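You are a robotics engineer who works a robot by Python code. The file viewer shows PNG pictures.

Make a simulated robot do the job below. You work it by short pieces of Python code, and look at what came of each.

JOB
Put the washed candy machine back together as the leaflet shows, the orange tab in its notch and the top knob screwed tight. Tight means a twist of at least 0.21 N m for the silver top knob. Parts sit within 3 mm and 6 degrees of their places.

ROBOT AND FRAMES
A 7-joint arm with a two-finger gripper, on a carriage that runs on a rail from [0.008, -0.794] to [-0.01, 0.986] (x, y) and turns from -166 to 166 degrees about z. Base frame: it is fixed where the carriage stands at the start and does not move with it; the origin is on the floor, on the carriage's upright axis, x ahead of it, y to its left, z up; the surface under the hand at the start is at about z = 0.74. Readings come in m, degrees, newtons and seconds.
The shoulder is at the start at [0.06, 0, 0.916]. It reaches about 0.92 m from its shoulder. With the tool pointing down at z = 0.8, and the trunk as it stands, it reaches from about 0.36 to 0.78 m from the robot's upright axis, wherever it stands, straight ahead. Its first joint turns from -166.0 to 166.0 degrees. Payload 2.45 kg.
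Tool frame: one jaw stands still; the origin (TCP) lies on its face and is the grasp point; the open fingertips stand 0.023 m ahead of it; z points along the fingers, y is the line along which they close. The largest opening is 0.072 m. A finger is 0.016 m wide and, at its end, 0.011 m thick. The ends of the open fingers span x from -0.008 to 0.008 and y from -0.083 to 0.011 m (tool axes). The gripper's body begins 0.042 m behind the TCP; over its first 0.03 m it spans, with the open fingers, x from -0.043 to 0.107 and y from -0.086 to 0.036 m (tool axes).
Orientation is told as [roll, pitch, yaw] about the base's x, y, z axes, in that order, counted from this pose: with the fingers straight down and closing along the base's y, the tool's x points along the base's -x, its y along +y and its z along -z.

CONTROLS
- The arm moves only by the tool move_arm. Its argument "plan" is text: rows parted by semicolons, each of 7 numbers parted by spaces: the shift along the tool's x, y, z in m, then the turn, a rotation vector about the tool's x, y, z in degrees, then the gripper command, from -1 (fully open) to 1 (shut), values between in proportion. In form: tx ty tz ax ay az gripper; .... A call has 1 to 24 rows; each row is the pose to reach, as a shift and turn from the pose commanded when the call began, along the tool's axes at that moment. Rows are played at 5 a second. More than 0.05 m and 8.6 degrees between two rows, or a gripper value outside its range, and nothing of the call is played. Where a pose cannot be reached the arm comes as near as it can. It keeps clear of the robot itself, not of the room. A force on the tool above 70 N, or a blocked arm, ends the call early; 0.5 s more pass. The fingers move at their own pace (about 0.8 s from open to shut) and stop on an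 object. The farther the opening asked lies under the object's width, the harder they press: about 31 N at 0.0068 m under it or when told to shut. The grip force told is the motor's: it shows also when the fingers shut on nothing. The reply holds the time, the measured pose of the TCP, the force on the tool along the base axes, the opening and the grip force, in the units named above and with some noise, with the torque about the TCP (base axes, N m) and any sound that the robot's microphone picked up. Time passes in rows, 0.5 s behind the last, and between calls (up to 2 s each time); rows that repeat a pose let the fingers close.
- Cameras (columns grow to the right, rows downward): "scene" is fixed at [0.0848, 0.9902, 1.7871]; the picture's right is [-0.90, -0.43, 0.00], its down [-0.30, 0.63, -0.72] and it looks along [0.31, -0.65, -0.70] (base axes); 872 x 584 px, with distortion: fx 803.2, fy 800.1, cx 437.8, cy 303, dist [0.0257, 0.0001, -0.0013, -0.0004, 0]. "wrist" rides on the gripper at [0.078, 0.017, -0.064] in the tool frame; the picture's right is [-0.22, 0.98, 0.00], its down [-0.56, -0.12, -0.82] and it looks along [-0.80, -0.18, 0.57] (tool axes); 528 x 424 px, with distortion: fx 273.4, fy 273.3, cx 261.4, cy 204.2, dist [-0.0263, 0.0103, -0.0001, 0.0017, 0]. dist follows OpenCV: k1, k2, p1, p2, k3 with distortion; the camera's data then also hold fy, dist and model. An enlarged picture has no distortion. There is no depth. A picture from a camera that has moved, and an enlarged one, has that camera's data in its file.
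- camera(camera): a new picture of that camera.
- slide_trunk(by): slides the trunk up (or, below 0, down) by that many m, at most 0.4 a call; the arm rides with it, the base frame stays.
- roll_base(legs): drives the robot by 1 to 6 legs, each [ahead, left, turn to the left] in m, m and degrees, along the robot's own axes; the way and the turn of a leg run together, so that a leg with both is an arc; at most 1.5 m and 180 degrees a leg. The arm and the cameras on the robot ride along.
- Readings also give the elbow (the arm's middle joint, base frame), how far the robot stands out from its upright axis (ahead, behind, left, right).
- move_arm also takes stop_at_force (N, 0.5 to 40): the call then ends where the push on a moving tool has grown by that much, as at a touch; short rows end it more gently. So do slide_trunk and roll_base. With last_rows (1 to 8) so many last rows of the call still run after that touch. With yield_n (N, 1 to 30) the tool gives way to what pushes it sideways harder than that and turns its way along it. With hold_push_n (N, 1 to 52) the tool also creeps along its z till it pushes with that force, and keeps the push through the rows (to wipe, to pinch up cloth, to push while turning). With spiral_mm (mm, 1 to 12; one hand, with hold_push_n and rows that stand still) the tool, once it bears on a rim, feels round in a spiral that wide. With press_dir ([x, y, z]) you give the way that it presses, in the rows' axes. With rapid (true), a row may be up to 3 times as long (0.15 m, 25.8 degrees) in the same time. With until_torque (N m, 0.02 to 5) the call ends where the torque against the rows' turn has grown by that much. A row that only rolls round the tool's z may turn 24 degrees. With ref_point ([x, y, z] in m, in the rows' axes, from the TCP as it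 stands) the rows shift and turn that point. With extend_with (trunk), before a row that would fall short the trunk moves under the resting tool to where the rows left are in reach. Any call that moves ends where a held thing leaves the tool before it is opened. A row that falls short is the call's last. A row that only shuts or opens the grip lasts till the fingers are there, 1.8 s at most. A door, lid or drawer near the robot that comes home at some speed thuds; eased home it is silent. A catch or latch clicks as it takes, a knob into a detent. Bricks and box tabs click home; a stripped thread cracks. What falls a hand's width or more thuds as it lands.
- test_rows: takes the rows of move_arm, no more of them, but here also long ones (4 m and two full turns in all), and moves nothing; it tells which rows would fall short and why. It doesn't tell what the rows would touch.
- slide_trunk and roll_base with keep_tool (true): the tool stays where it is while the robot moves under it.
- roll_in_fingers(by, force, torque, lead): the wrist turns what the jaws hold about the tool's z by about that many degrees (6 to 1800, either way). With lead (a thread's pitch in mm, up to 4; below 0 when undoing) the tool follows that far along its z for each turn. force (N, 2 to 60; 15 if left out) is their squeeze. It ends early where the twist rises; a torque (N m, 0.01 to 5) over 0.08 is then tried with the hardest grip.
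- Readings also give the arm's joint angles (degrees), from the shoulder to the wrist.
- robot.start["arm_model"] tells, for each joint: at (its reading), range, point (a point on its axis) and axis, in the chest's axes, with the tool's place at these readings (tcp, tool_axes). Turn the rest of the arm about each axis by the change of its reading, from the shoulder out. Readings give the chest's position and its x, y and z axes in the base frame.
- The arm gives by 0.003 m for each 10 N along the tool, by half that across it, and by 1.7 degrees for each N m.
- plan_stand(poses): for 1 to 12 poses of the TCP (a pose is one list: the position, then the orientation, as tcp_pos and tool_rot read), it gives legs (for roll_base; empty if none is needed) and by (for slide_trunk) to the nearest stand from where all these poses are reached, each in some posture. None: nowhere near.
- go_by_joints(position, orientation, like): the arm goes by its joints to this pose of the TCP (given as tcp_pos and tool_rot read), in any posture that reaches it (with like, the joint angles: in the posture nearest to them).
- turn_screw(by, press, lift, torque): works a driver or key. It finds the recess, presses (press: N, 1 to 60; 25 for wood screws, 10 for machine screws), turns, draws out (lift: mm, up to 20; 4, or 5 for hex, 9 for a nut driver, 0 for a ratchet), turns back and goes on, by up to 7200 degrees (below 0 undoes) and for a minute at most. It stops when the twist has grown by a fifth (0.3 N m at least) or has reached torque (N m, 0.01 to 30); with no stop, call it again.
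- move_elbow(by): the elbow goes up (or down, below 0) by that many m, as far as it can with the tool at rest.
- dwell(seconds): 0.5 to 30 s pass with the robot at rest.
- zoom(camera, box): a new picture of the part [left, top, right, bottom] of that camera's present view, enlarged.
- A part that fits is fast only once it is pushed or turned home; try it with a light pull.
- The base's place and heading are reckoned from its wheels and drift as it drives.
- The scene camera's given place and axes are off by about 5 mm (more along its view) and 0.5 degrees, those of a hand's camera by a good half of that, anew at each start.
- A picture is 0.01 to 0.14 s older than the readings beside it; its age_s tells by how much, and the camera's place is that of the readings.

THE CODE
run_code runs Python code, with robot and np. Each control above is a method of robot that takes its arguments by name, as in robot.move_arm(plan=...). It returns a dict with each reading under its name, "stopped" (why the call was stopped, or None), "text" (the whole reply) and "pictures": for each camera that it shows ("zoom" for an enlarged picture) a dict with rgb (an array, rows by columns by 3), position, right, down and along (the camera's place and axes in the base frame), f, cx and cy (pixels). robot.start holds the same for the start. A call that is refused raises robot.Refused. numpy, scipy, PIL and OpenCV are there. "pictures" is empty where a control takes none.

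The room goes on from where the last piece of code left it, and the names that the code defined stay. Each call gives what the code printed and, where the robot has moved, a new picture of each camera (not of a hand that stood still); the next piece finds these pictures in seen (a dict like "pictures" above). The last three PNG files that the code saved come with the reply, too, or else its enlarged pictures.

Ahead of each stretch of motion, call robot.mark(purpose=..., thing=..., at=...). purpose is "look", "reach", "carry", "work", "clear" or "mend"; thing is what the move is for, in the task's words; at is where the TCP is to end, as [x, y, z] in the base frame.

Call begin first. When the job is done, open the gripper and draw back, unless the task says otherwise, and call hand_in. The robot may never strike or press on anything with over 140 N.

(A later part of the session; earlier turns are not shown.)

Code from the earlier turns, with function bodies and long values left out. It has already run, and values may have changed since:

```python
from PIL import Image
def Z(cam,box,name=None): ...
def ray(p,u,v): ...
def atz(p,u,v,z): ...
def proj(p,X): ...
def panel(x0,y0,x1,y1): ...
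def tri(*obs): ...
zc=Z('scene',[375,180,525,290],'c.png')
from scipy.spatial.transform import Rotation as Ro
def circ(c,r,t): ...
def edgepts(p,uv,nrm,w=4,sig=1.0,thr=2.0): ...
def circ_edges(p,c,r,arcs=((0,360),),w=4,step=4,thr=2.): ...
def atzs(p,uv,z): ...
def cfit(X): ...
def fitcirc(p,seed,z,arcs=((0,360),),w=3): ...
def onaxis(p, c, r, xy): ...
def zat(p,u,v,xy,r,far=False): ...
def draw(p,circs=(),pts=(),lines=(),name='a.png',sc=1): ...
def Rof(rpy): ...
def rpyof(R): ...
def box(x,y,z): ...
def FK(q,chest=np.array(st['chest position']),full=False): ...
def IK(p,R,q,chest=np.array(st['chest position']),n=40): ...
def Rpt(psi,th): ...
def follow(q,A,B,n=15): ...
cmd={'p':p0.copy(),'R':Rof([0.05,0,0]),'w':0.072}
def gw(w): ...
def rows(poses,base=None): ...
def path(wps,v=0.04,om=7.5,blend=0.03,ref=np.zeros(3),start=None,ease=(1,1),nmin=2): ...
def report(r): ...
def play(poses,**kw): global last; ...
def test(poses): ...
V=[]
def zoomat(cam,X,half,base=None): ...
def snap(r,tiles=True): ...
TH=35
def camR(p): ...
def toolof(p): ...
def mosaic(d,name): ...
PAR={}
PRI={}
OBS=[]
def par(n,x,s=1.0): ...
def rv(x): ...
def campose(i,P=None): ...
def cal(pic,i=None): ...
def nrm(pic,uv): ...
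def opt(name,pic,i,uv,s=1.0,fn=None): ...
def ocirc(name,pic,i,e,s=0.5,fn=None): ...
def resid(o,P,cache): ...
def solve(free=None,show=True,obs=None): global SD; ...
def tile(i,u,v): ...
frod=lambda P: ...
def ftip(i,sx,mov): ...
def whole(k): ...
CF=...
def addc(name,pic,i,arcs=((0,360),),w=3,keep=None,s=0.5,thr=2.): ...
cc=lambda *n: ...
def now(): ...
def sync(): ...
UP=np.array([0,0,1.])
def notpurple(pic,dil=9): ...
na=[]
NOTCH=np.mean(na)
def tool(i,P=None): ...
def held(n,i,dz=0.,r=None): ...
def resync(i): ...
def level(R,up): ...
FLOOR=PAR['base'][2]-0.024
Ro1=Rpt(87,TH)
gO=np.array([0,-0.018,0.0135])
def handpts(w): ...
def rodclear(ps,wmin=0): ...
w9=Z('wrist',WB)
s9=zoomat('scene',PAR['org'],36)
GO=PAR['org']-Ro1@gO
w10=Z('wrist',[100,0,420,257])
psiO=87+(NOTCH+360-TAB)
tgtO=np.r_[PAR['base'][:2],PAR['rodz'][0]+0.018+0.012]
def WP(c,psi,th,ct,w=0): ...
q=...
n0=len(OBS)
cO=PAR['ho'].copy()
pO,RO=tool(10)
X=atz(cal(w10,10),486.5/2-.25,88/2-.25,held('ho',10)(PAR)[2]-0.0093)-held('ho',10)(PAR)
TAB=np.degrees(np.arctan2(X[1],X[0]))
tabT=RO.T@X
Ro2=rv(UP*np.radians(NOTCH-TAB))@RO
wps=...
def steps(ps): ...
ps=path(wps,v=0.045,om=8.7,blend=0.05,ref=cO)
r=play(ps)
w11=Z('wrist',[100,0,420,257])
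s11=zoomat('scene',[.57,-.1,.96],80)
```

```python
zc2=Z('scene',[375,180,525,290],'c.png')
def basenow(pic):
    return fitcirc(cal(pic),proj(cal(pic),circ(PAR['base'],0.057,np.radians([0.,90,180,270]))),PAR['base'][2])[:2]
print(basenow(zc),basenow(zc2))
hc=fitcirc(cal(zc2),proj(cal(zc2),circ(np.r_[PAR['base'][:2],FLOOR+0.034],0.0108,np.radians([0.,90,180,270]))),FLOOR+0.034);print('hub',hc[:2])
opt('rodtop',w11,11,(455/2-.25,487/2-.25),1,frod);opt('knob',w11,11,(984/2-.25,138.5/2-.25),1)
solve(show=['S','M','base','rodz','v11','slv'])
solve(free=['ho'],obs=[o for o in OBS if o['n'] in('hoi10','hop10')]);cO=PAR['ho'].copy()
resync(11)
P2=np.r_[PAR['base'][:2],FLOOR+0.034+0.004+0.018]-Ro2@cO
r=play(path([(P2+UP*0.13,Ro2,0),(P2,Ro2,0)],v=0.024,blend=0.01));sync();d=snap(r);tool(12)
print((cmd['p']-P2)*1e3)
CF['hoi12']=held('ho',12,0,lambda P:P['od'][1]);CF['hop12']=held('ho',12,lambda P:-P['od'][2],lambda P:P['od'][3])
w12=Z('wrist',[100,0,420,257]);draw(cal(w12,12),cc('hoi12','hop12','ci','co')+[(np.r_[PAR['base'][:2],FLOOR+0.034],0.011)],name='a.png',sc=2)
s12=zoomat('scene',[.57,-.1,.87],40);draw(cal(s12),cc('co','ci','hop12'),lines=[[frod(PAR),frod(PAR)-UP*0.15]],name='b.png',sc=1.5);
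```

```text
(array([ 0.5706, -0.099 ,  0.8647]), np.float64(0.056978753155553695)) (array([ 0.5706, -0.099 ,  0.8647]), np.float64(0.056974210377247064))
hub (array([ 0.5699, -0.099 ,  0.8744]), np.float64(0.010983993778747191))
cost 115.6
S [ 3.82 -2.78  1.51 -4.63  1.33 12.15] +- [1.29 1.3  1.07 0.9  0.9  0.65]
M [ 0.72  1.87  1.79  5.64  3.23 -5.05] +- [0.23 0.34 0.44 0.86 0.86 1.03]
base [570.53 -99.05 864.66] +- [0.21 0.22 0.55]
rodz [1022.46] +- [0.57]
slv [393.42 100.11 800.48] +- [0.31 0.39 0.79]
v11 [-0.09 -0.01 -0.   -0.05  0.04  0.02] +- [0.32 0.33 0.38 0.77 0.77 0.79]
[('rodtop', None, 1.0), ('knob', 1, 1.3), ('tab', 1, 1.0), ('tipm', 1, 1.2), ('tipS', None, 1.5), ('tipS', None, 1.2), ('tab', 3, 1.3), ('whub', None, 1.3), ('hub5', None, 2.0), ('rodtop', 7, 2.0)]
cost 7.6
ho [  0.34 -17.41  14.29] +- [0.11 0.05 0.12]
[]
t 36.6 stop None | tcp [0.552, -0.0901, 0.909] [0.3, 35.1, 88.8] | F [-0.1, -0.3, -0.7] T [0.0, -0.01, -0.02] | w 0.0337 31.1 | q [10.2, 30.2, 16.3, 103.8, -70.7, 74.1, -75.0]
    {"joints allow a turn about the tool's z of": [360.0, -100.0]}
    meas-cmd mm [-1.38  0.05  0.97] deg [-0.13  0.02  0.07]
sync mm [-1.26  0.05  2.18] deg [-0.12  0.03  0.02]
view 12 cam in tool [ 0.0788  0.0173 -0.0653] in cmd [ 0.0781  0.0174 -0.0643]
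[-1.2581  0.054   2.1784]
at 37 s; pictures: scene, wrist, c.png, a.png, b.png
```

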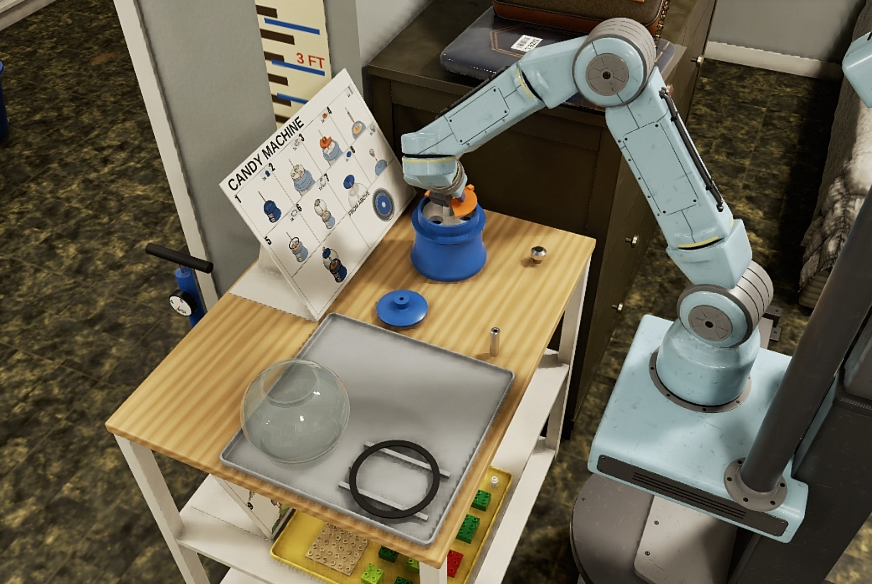

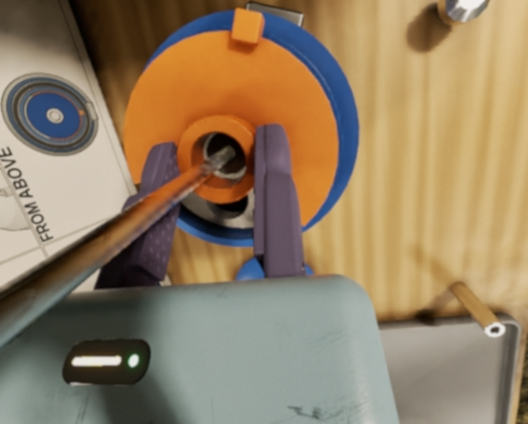

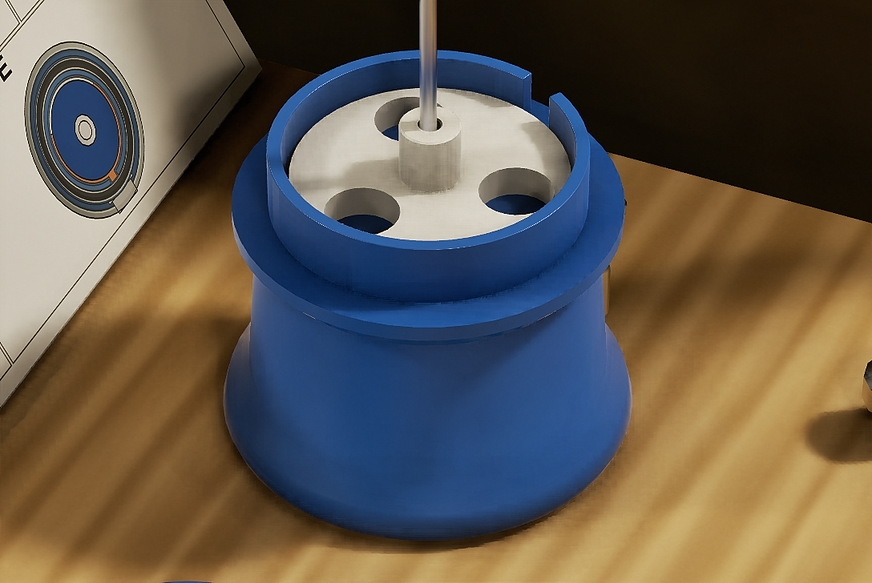

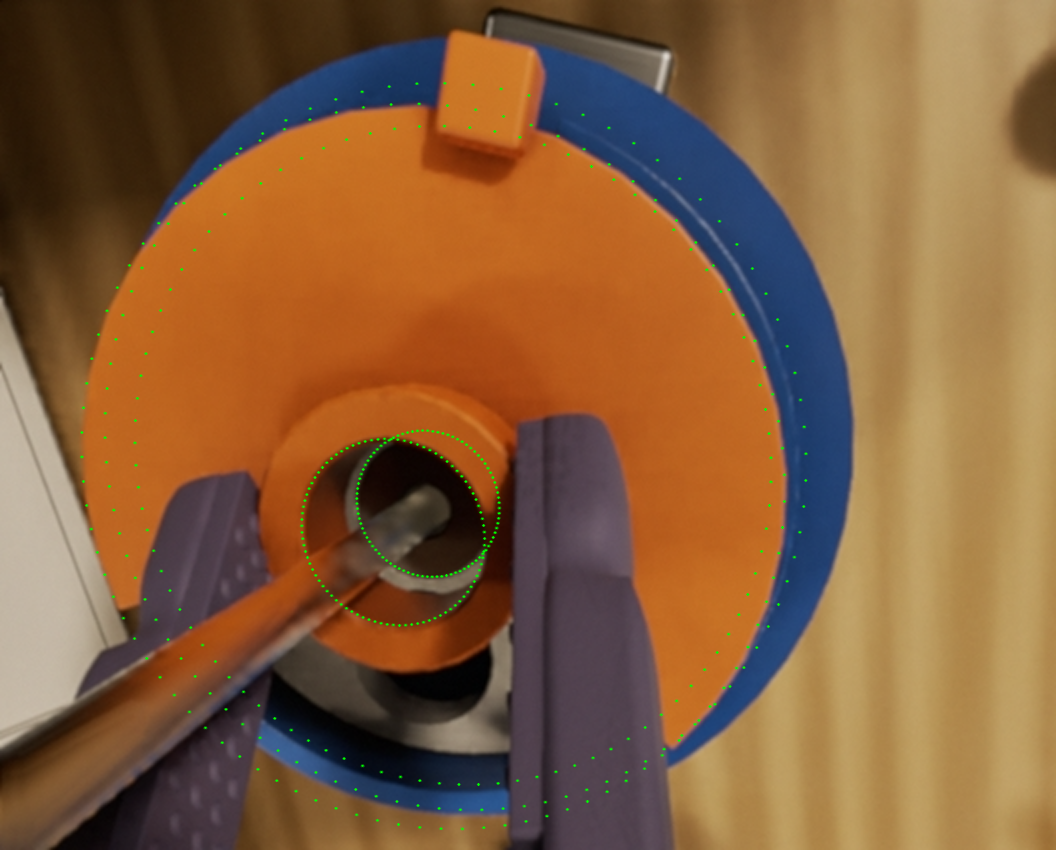

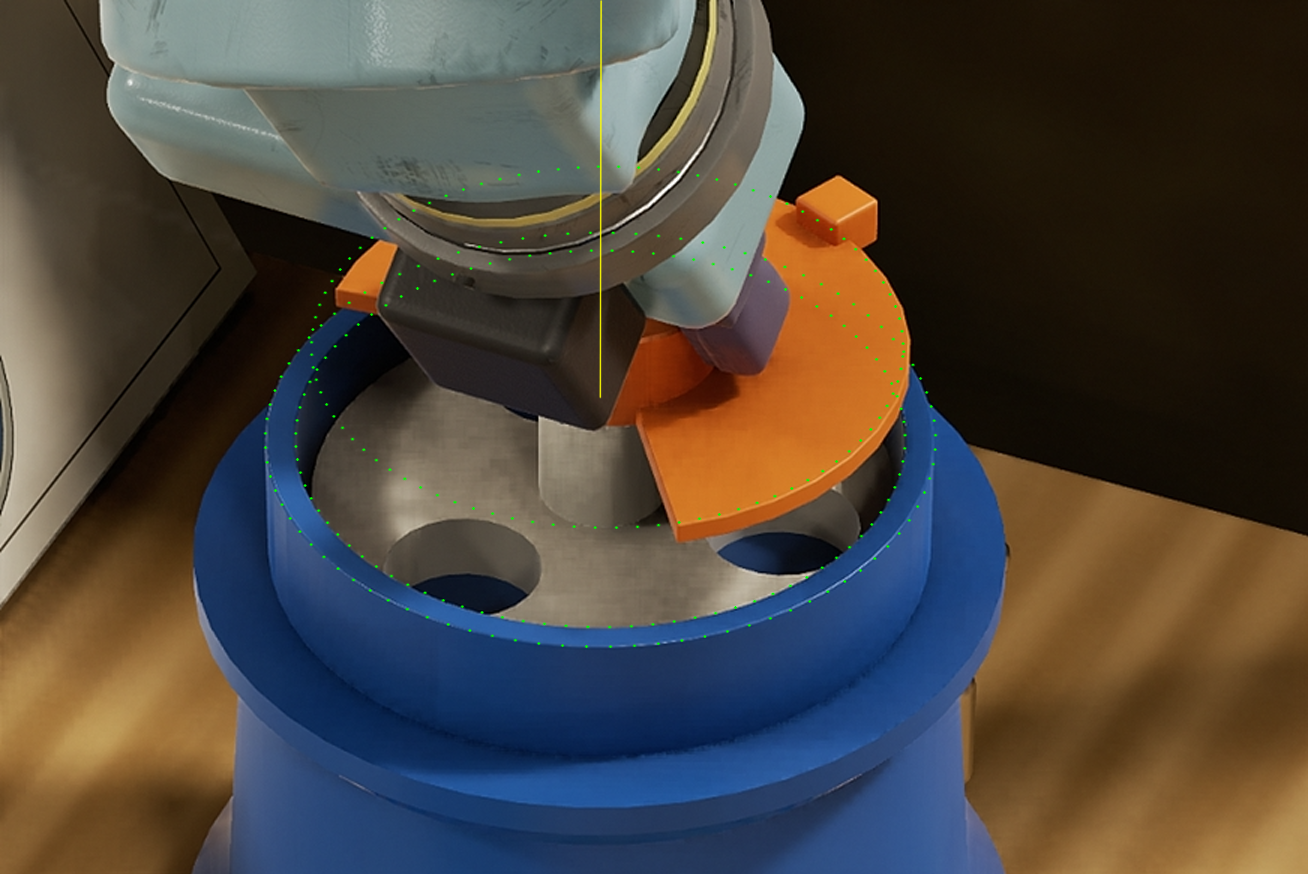

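```python
sl12=zoomat('wrist',PAR['slv'],40);draw(cal(sl12,12),[(PAR['slv'],0.00375)],name='c.png')
addc('hop12',s12,None,((130,230),),w=3);addc('co',w12,12,((45,82),),w=3);addc('ci',w12,12,((50,82),),w=4)
CF['slh']=lambda P:np.r_[P['slv'],0.0038];addc('slh',sl12,12,w=5)
solve(free=['v12','slv']);resync(12)
c12=held('ho',12)(PAR);print('cover centre - hub',(c12-hc[0])*1e3)
X=atz(cal(s12),836/1.5-.17,200/1.5-.17,c12[2]-0.0093)-c12;tz=np.degrees(np.arctan2(X[1],X[0]));print('tab az',tz,np.hypot(*X[:2]))
X=cmd['R']@tabT;print(np.degrees(np.arctan2(X[1],X[0])))
na=[]
for q in [(531,72),(524,78),(560,93),(550,97)]:
    X=atz(cal(zc),*q,PAR['base'][2])-PAR['base'];na.append(np.degrees(np.arctan2(X[1],X[0])))
print(na);NOTCH=np.mean(na);assert abs(tz-NOTCH)<1.3
P3=np.r_[hc[0][:2]+[0.0002,0],FLOOR+0.012+0.018]-cmd['R']@cO
ps=[(P3+UP*z,cmd['R'],0) for z in (0.025,0.022,0.018,0.014,0.01,0.006,0.003,0.001,0,-0.001,-0.002,-0.003)]
r=play(ps,stop_at_force=5);sync();d=snap(r,False);tool(13);print((cmd['p']-P3)*1e3)
w13=Z('wrist',[100,0,420,257],'a.png');s13=zoomat('scene',[.56,-.11,.86],40);draw(cal(s13),name='b.png');
```

```text
Traceback (most recent call last):
  File "code30", line 3, in <module>
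    addc('hop12',s12,None,((130,230),),w=3);addc('co',w12,12,((45,82),),w=3);addc('ci',w12,12,((50,82),),w=4)
                                                                             ~~~~^^^^^^^^^^^^^^^^^^^^^^^^^^^^
  File "code16", line 11, in addc
    ocirc(name,pic,i,e,s);return list(e)
    ~~~~~^^^^^^^^^^^^^^^^
  File "code13", line 25, in ocirc
    OBS.append(dict(k='c',n=name,i=i,d=nrm(pic,e),s=s/pic['f']*np.sqrt(max(len(e),6)/6),fn=fn or CF[name],f=pic['f']))
                                       ~~~^^^^^^^
  File "code13", line 21, in nrm
    d=np.array([ray(q,u,v)[1] for u,v in np.atleast_2d(uv)]);return d/d[:,2:]
                                  ^^^
ValueError: not enough values to unpack (expected 2, got 0)
at 37 s; pictures: c.png
```

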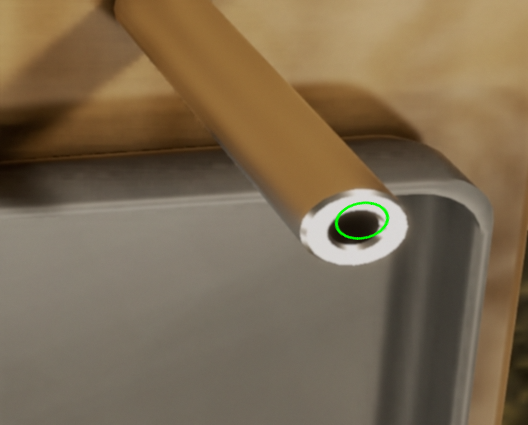

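```python
def addc(name,pic,i,arcs=((0,360),),w=3,keep=None,s=0.5,thr=2.):
    X=CF[name](PAR);e=circ_edges(cal(pic,i),X[:3],X[3],arcs,w,thr=thr)
    if keep is not None and len(e): e=e[[bool(keep(u,v)) for u,v in e]]
    if len(e)<2: print('no edge',name);return []
    ocirc(name,pic,i,e,s);return list(e)
OBS[:]=[o for o in OBS if not(o['n']=='co' and o['i']==12)]
opt('slv',sl12,12,(354,227),2)
solve(free=['v12','slv'])
E=addc('co',w12,12,((45,95),),w=4)+addc('ci',w12,12,((50,95),),w=5)
CF['fl']=lambda P:np.r_[P['base']-UP*0.024,0.0698]
E+=addc('fl',w12,12,((140,230),(265,320)),w=5,s=1)
solve(free=['v12','slv']);resync(12)
draw(cal(w12,12),cc('ci','co','fl'),E,name='a.png',sc=2)
c12=held('ho',12)(PAR);print('cover centre - hub',(c12-hc[0])*1e3)
X=atz(cal(s12),836/1.5-.17,200/1.5-.17,c12[2]-0.0093)-c12;tz=np.degrees(np.arctan2(X[1],X[0]));print('tab az',tz,np.hypot(*X[:2]))
X=cmd['R']@tabT;print(np.degrees(np.arctan2(X[1],X[0])))
na=[]
for q in [(531,72),(524,78),(560,93),(550,97)]:
    X=atz(cal(zc),*q,PAR['base'][2])-PAR['base'];na.append(np.degrees(np.arctan2(X[1],X[0])))
print(na);NOTCH=np.mean(na);print(NOTCH)
```

```text
cost 105.9
v12 [-0.54 -0.35 -0.09 -0.2   0.23  0.69] +- [0.14 0.29 0.24 0.78 0.78 0.73]
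slv [393.58 100.31 800.62] +- [0.19 0.23 0.39]
[('rodtop', None, 1.0), ('knob', 1, 1.3), ('tab', 1, 1.0), ('tipm', 1, 1.2), ('tipS', None, 1.5), ('tipS', None, 1.2), ('tab', 3, 1.3), ('whub', None, 1.3), ('hub5', None, 2.0), ('rodtop', 7, 2.0), ('slv', 12, 2.3)]
cost 128.3
v12 [-0.53 -1.01 -0.36 -0.05  1.39  0.34] +- [0.1  0.09 0.13 0.77 0.74 0.71]
slv [393.53 100.17 800.4 ] +- [0.18 0.21 0.32]
[('rodtop', None, 1.0), ('knob', 1, 1.3), ('tab', 1, 1.0), ('tipm', 1, 1.2), ('tipS', None, 1.5), ('tipS', None, 1.2), ('tab', 3, 1.3), ('whub', None, 1.3), ('hub5', None, 2.0), ('rodtop', 7, 2.0), ('slv', 12, 1.1), ('fl', 12, 1.7)]
cover centre - hub [-1.2267 -1.0496 23.8087]
tab az -114.73239343944113 0.050770508249431454
-114.2738695632272
[np.float64(-106.11093048468136), np.float64(-106.48746859814706), np.float64(-122.34473537922827), np.float64(-122.3078666809459)]
-114.31275028575065
at 37 s; pictures: a.png
```

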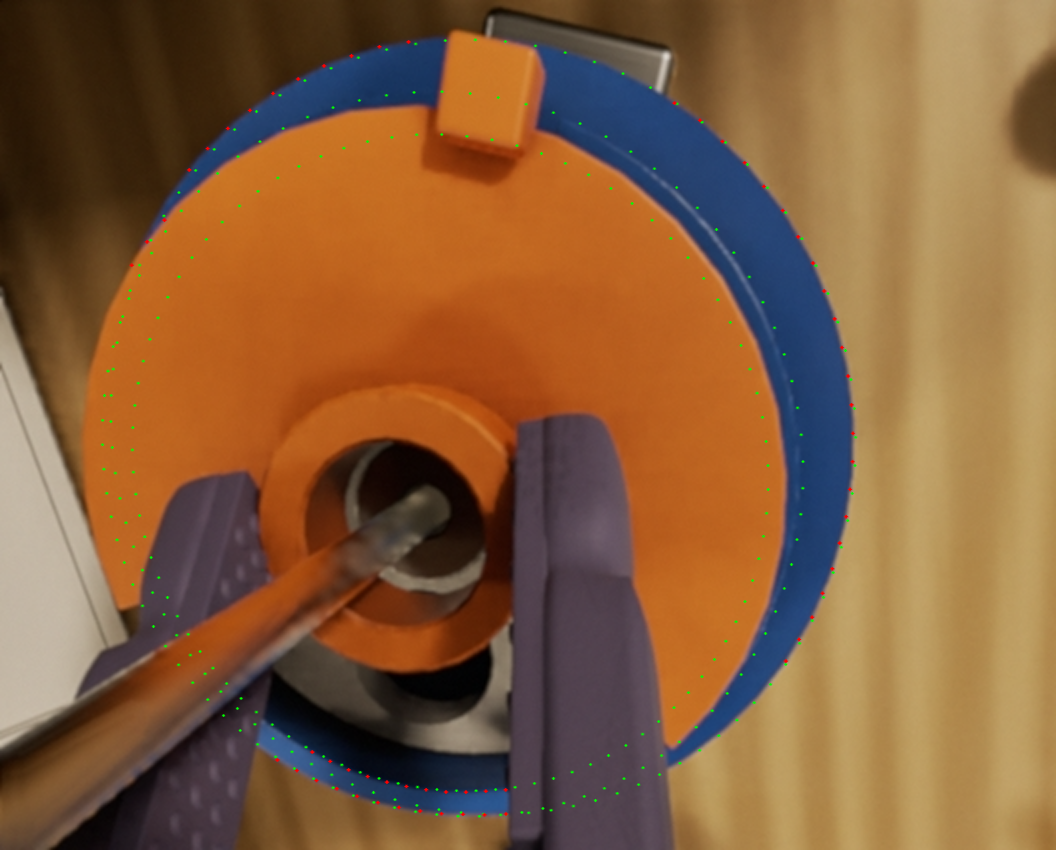

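```python
P3=np.r_[hc[0][:2]+[0.0002,0],FLOOR+0.012+0.018]-cmd['R']@cO
ps=[(P3+UP*z,cmd['R'],0) for z in (0.026,0.024,0.021,0.018,0.014,0.01,0.006,0.003,0.001,0,-0.001,-0.002,-0.003)]
r=play(ps,stop_at_force=5);sync();d=snap(r,False);tool(13);print((cmd['p']-P3)*1e3)
w13=Z('wrist',[100,0,420,257],'a.png');s13=zoomat('scene',[.56,-.11,.86],40);draw(cal(s13),name='b.png');
```

```text
t 39.5 stop stopped in row 12: the force on the tool changed by as much as was asked; the commanded pose now lies on the row's line, as far along as the tool got | tcp [0.5547, -0.09, 0.8825] [0.2, 35.2, 88.8] | F [0.4, 0.1, 0.2] T [-0.01, -0.05, 0.0] | w 0.0337 30.8 | q [9.6, 32.8, 15.8, 104.8, -71.8, 71.3, -70.6]
    {"joints allow a turn about the tool's z of": [360.0, -100.0], 'stopped in row 12': "the force on the tool changed by as much as was asked; the commanded pose now lies on the row's line, as far along as the tool got"}
time: 39.5
tcp_pos: [0.5547, -0.09, 0.8825]
tool_rot: [0.2, 35.2, 88.8]
wrist_force: [0.4, 0.1, 0.2]
wrist_torque: [-0.01, -0.05, 0.0]
width: 0.0337
gripper_force: 30.8
joint angles: [9.6, 32.8, 15.8, 104.8, -71.8, 71.3, -70.6]
elbow: [0.307, -0.0342, 1.2372]
joints allow a turn about the tool's z of: [360.0, -100.0]
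trunk travel left (down, up): [-0.4, 0.19]
robot x, y, heading: [0.0003, 0.0017, -0.1]
stands out: [0.634, 0.228, 1.198, 1.005]
chest position: [-0.001, -0.0003, 0.916]
chest axes: [[1.0, 0.0, 0.0], [0.0, 1.0, 0.0], [0.0, 0.0, 1.0]]
stopped in row 12: the force on the tool changed by as much as was asked; the commanded pose now lies on the row's line, as far along as the tool got
sync mm [-1.12  0.9  -0.43] deg [ 0.16 -0.02 -0.05]
view 13 cam in tool [ 0.0773  0.0186 -0.0642] in cmd [ 0.0781  0.0174 -0.0643]
[0.5644 0.9586 0.0197]
at 39 s; pictures: scene, wrist, a.png, b.png
```

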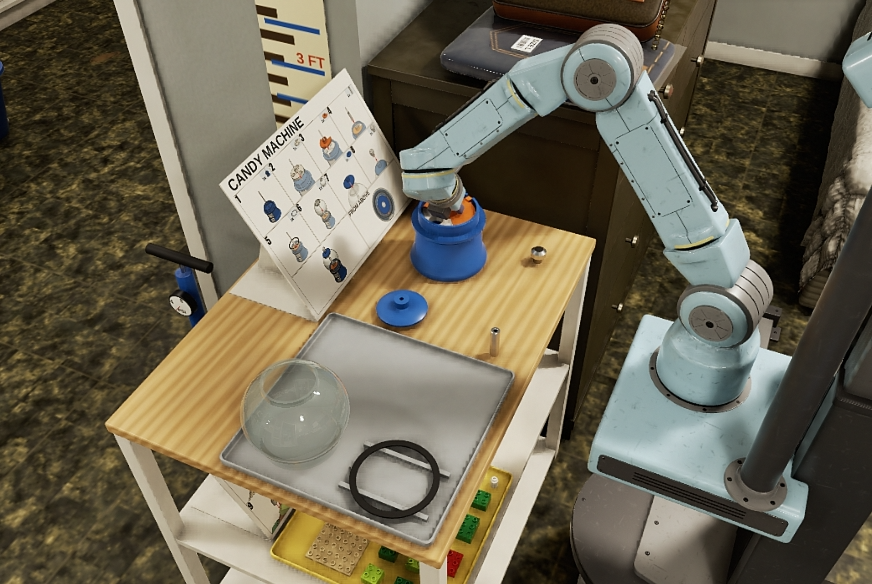

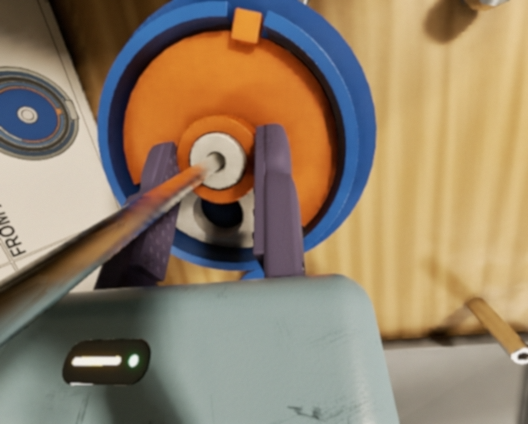

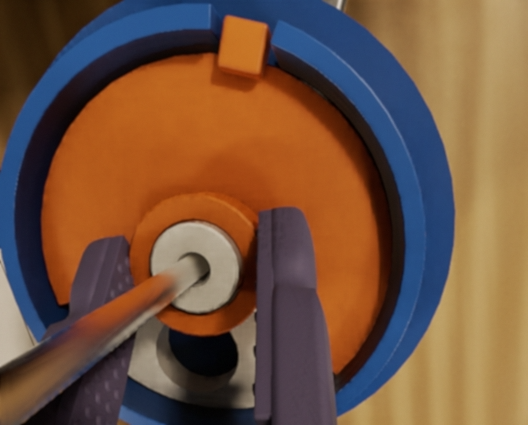

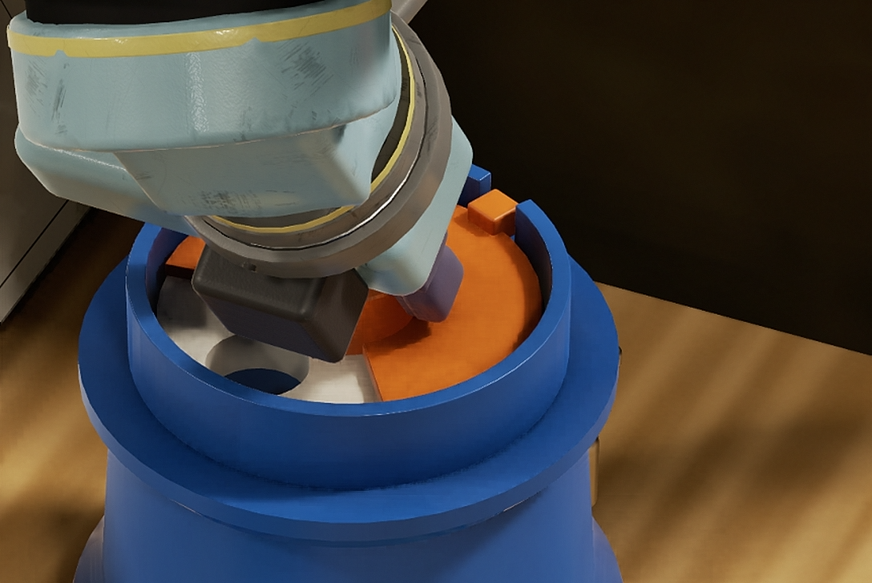

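```python
Rs1=Rpt(258,TH);gS=np.array([0,-0.0075,0.012])
GS=PAR['slv']-Rs1@gS;GS[2]=PAR['slv'][2]-0.002
pc,Rc=cmd['p'].copy(),cmd['R'].copy()
pa=pc+Rc[:,1]*0.002+UP*0.002
ps0=[(pc,Rc,0.042),(pa,Rc,0.044)]
ps=path([(pa+[0,0.012,0.035],Rc,0.044),(pa+[-0.008,0.06,0.04],Rc,0.042),(GS+Rs1[:,1]*0.006+UP*0.075+[0.03,-0.01,0],Rs1,0.034),(GS+Rs1[:,1]*0.006+UP*0.035,Rs1,0.03)],start=(pa,Rc,0.044),v=0.036,blend=0.02)
print(steps(ps0+ps),rodclear(ps0+ps));test(ps0+ps+[(GS,Rs1,0.03)])
assert rodclear(ps).min()>9
robot.mark(purpose='clear',thing='orange cover with the tab',at=list(pa))
r=play(ps0)
robot.mark(purpose='reach',thing='silver sleeve',at=list(GS))
r=play(ps);sync();d=snap(r);tool(14)
w14=zoomat('wrist',PAR['slv'],45);draw(cal(w14,14),[(PAR['slv'],0.00375),(PAR['slv'],0.0075)],name='a.png',sc=1.5)
s14=zoomat('scene',PAR['slv'],40);draw(cal(s14),[(PAR['slv'],0.0075)],name='b.png');zc3=Z('scene',[375,180,525,290],'c.png')
```

```text
(13, np.float64(0.035577013664617255), np.float64(1.98037403096735)) [ 13.  13.  16.  19.  33.  62.  86. 115. 147. 179. 202. 214. 219.]
every row is in reach
t 40.7 stop None | tcp [0.5502, -0.0895, 0.8844] [0.3, 34.8, 89.0] | F [0.5, 0.0, -0.7] T [0.02, 0.02, -0.01] | w 0.0448 0.1 | q [9.9, 32.4, 15.9, 105.2, -71.4, 71.2, -71.1]
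    {"joints allow a turn about the tool's z of": [360.0, -100.0]}
    meas-cmd mm [-1.38 -0.45  0.33] deg [0.25 0.09 0.19]
t 43.3 stop None | tcp [0.3804, 0.109, 0.8343] [0.3, 35.1, 78.3] | F [-0.1, 0.1, 0.3] T [-0.01, -0.04, -0.01] | w 0.0308 0.0 | q [-11.0, 30.4, 25.9, 125.7, -60.5, 74.4, -32.1]
    {"joints allow a turn about the tool's z of": [360.0, -150.0]}
    meas-cmd mm [-1.36 -0.71  0.9 ] deg [-0.05  0.26  0.13]
sync mm [-1.3   0.33  1.78] deg [0.1  0.25 0.19]
view 14 cam in tool [ 0.078   0.0175 -0.0654] in cmd [ 0.0781  0.0174 -0.0643]
at 43 s; pictures: scene, wrist, a.png, b.png, c.png
```

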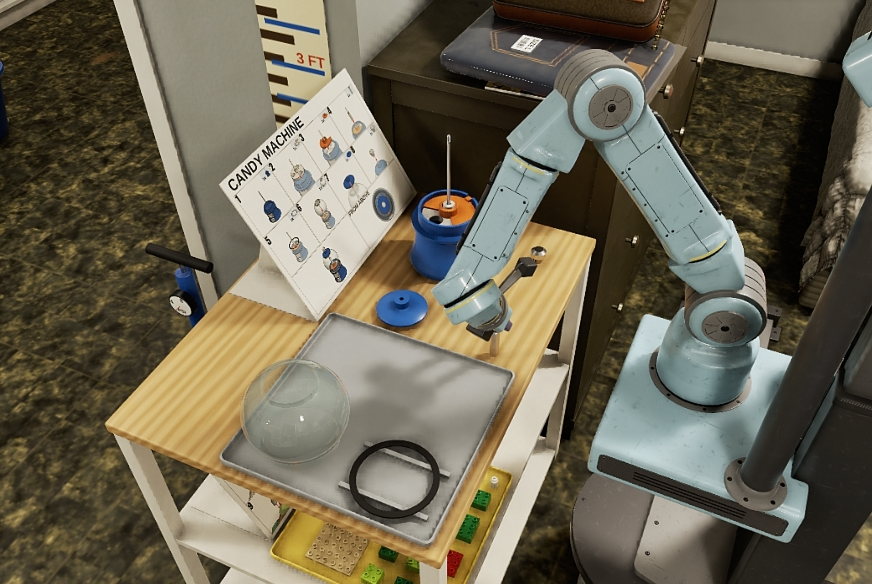

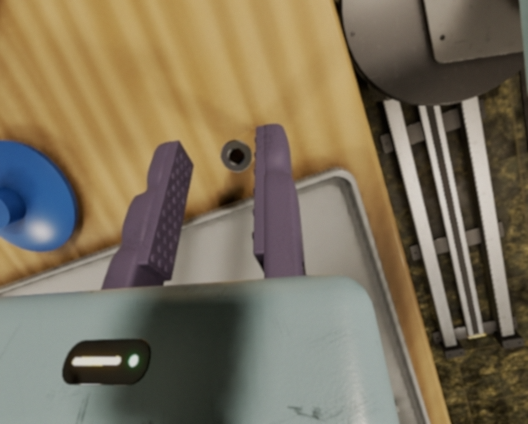

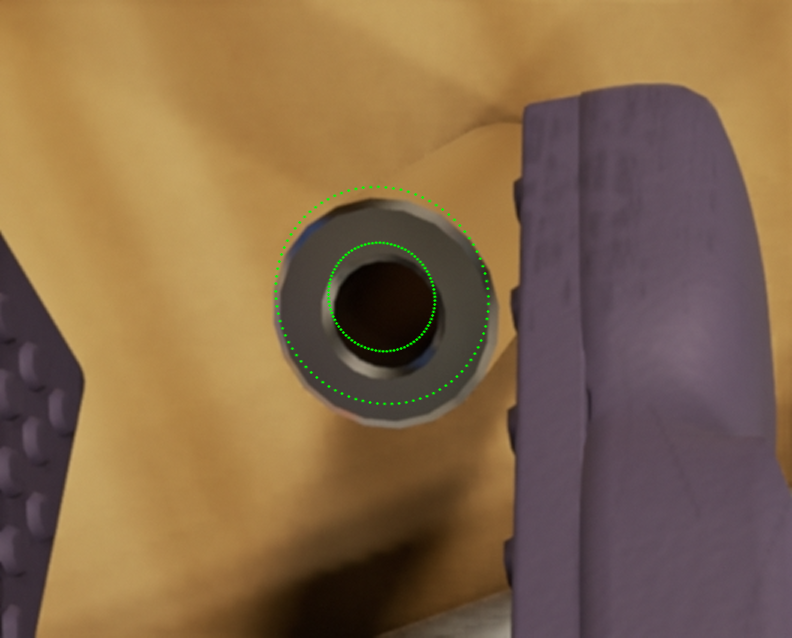

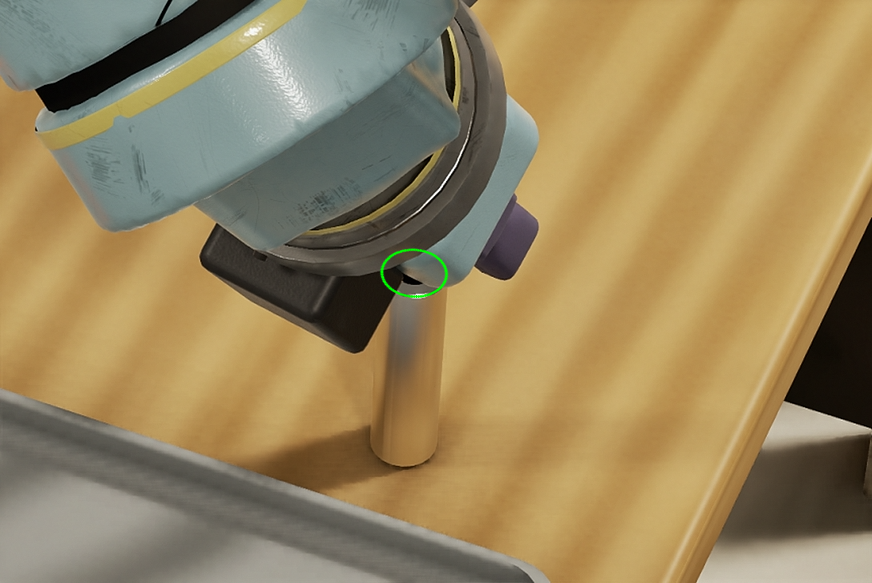

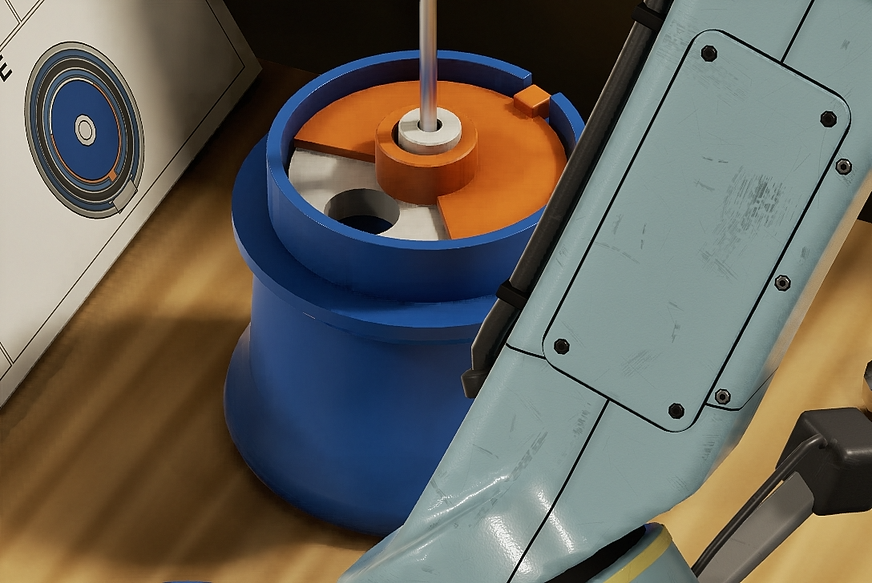

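```python
for k_ in PRI:
    if k_[0]=='v':PRI[k_]=(PRI[k_][0],np.array([6e-4]*3+[1e-3]*3))
def tool(i,P=None):
    if 'v%d'%i not in PAR: par('v%d'%i,np.zeros(6),[6e-4]*3+[1e-3]*3)
    P=P or PAR
    if 'T' not in V[i]: V[i]['T']=toolof(V[i]['w'])
    p,R=V[i]['T'];x=P['v%d'%i];return p+x[:3],rv(x[3:])@R
opt('slv',w14,14,(386/1.5-.17,314/1.5-.17),1.5);solve(free=['v14','slv']);resync(14)
GS=PAR['slv']-Rs1@gS;GS[2]=PAR['slv'][2]-0.002
r=play(path([(GS+Rs1[:,1]*0.0025,Rs1,0.024)],v=0.02));sync();d=snap(r,False);tool(15)
HB=[180,120,280,200]
h15=Z('wrist',HB);c_=cal(h15,15)
CF['slo']=lambda P:np.r_[P['slv'],0.0075]
draw(c_,cc('slh','slo'),name='a.png',sc=1.5);print((cmd['p']-GS)*1e3)
```

```text
cost 123.9
v14 [-0.09 -1.   -0.11 -0.09  0.01 -0.04] +- [0.27 0.24 0.58 1.   1.   1.  ]
slv [393.54 100.29 800.42] +- [0.17 0.2  0.27]
[('rodtop', None, 1.0), ('knob', 1, 1.3), ('tab', 1, 1.0), ('tipm', 1, 1.2), ('tipS', None, 1.5), ('tipS', None, 1.2), ('tab', 3, 1.3), ('whub', None, 1.3), ('hub5', None, 2.0), ('rodtop', 7, 2.0), ('fl', 12, 1.7)]
t 44.5 stop None | tcp [0.3869, 0.1087, 0.7983] [-0.1, 34.7, 77.7] | F [0.3, 0.5, 0.4] T [-0.01, 0.0, 0.01] | w 0.0239 0.2 | q [-12.1, 35.4, 24.2, 125.7, -62.6, 69.8, -26.2]
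    {"joints allow a turn about the tool's z of": [360.0, -150.0]}
    meas-cmd mm [ 1.71 -0.4  -0.12] deg [ 0.28 -0.14 -0.24]
sync mm [ 1.61 -0.58  0.03] deg [ 0.3   0.02 -0.19]
view 15 cam in tool [ 0.0784  0.0172 -0.0644] in cmd [ 0.0781  0.0174 -0.0643]
Traceback (most recent call last):
  File "code34", line 15, in <module>
    draw(c_,cc('slh','slo'),name='a.png',sc=1.5);print((cmd['p']-GS)*1e3)
            ~~^^^^^^^^^^^^^
  File "code16", line 21, in <lambda>
    cc=lambda *n:[(CF[k](PAR)[:3],CF[k](PAR)[3]) for k in n]
                   ~~^^^
KeyError: 'slh'
at 45 s; pictures: scene, wrist, 224_zoom.png, 225_zoom.png
```

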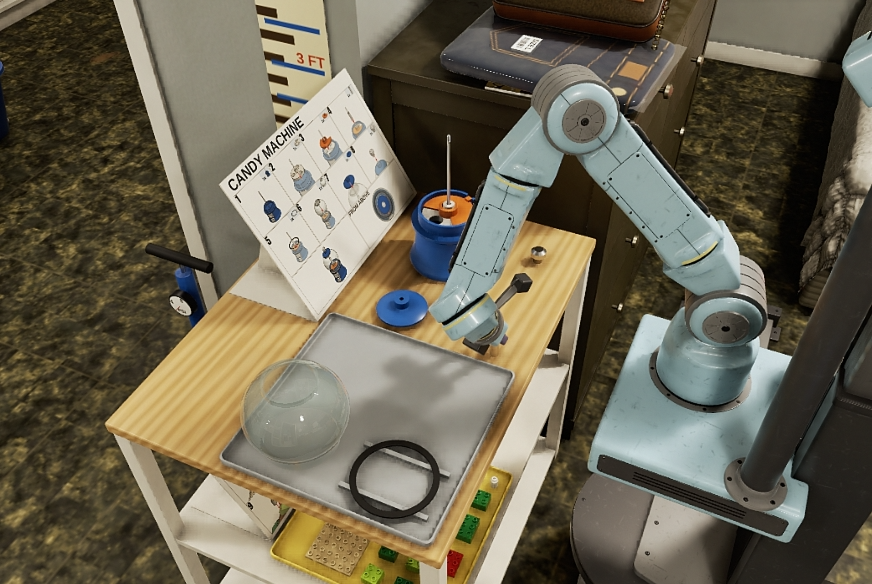

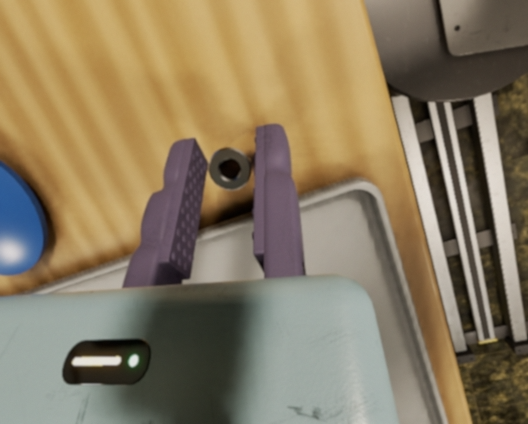

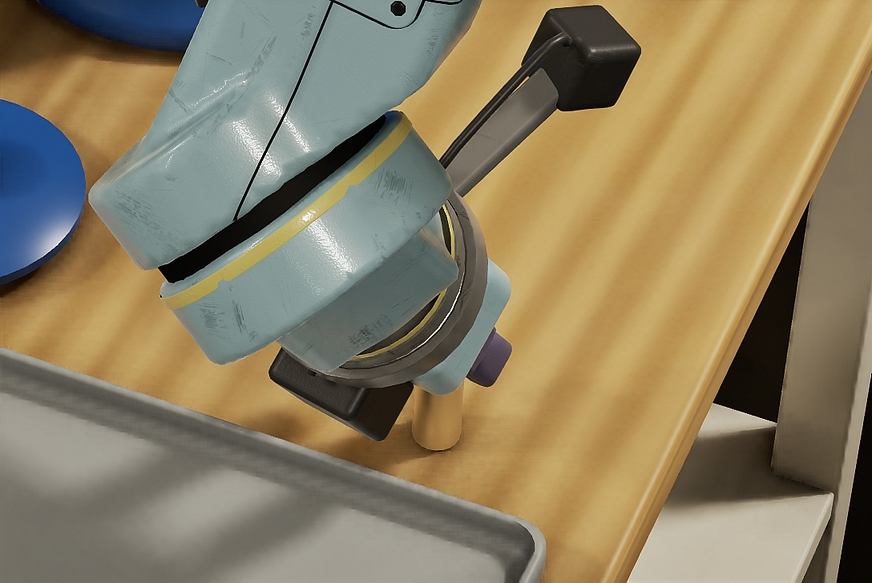

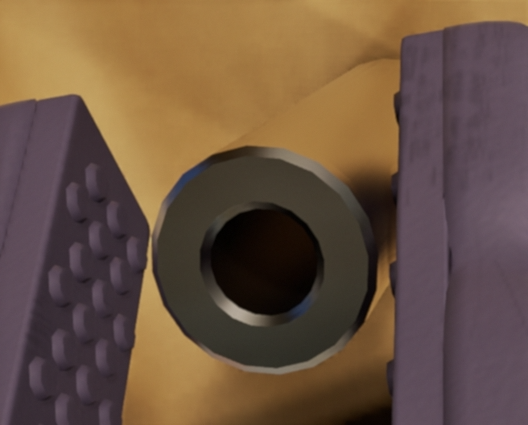

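```python
opt('slv',h15,15,(262.5,262),1.5);solve(free=['v15','slv'],show=['v15']);resync(15)
cS=cmd['R'].T@(PAR['slv']-cmd['p']);print(cS)
upS=cmd['R'].T@UP
gp=cmd['p']+cmd['R'][:,1]*(cS[1]+0.0075)
r=play([(gp,cmd['R'],0.019),(gp,cmd['R'],0.0)])
h15b=Z('wrist',HB,'a.png')
assert 0.011<r['width']<0.016
cS[1]=-0.007
Rs2=Rpt(258,TH)
tgtS=np.r_[PAR['base'][:2],PAR['rodz'][0]+0.06+0.006]
PS=tgtS-Rs2@cS
robot.mark(purpose='carry',thing='silver sleeve',at=list(PS-UP*0.154))
ps=path([(gp+UP*0.05,Rs2,0),(PS+[-0.04,0.045,0.012],Rs2,0),(PS+UP*0.008,Rs2,0),(PS,Rs2,0)],v=0.04,blend=0.025);print(steps(ps))
r=play(ps);sync();d=snap(r);tool(16);print((cmd['p']-PS)*1e3)
h16=Z('wrist',HB);w16=Z('wrist',[170,60,370,220]);s16=zoomat('scene',frod(PAR)+UP*0.02,33)
par('hs',cS)
Image.fromarray(np.hstack([h15b['rgb'],draw(cal(h16,16),[(held('hs',16)(PAR),0.0075)],name=None)])).save('a.png')
draw(cal(w16,16),cc('ci','co')+[(frod(PAR),0.002)],name='b.png',sc=2)
draw(cal(s16),[(held('hs',16,-0.06)(PAR),0.0075)],lines=[[frod(PAR)+UP*0.06,frod(PAR)-UP*0.05]],name='c.png',sc=1.5);
```

```text
cost 123.6
v15 [-0.75  0.4  -0.19  0.   -0.   -0.01] +- [0.23 0.17 0.57 1.   1.   1.  ]
[('rodtop', None, 1.0), ('knob', 1, 1.3), ('tab', 1, 1.0), ('tipm', 1, 1.2), ('tipS', None, 1.5), ('tipS', None, 1.2), ('tab', 3, 1.3), ('whub', None, 1.3), ('hub5', None, 2.0), ('rodtop', 7, 2.0), ('fl', 12, 1.7)]
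[ 0.0069 -0.0092  0.0021]
t 45.2 stop None | tcp [0.3883, 0.1087, 0.7988] [-0.1, 34.7, 77.7] | F [0.5, 0.8, 0.1] T [0.01, 0.03, 0.02] | w 0.0146 31.5 | q [-12.0, 35.5, 24.1, 125.4, -62.6, 69.9, -26.5]
    {"joints allow a turn about the tool's z of": [360.0, -150.0]}
    meas-cmd mm [0.61 0.13 0.54] deg [-0.02 -0.16 -0.05]
(13, np.float64(0.039458485800528666), np.float64(0.18382962214488074))
t 48.3 stop None | tcp [0.5667, -0.0875, 1.0879] [-0.4, 35.2, 77.5] | F [-0.7, 0.3, -0.4] T [-0.02, 0.0, 0.0] | w 0.0146 31.0 | q [6.5, 25.0, 12.4, 78.0, -73.7, 109.2, -103.1]
    {"joints allow a turn about the tool's z of": [280.0, -70.0]}
    meas-cmd mm [1.59 3.39 1.67] deg [-0.26 -0.28 -0.27]
sync mm [2.96 3.5  2.54] deg [-0.21 -0.29 -0.29]
view 16 cam in tool [ 0.0783  0.0161 -0.0652] in cmd [ 0.0781  0.0174 -0.0643]
[2.9592 3.4983 2.5397]
at 48 s; pictures: scene, wrist, a.png, b.png, c.png
```

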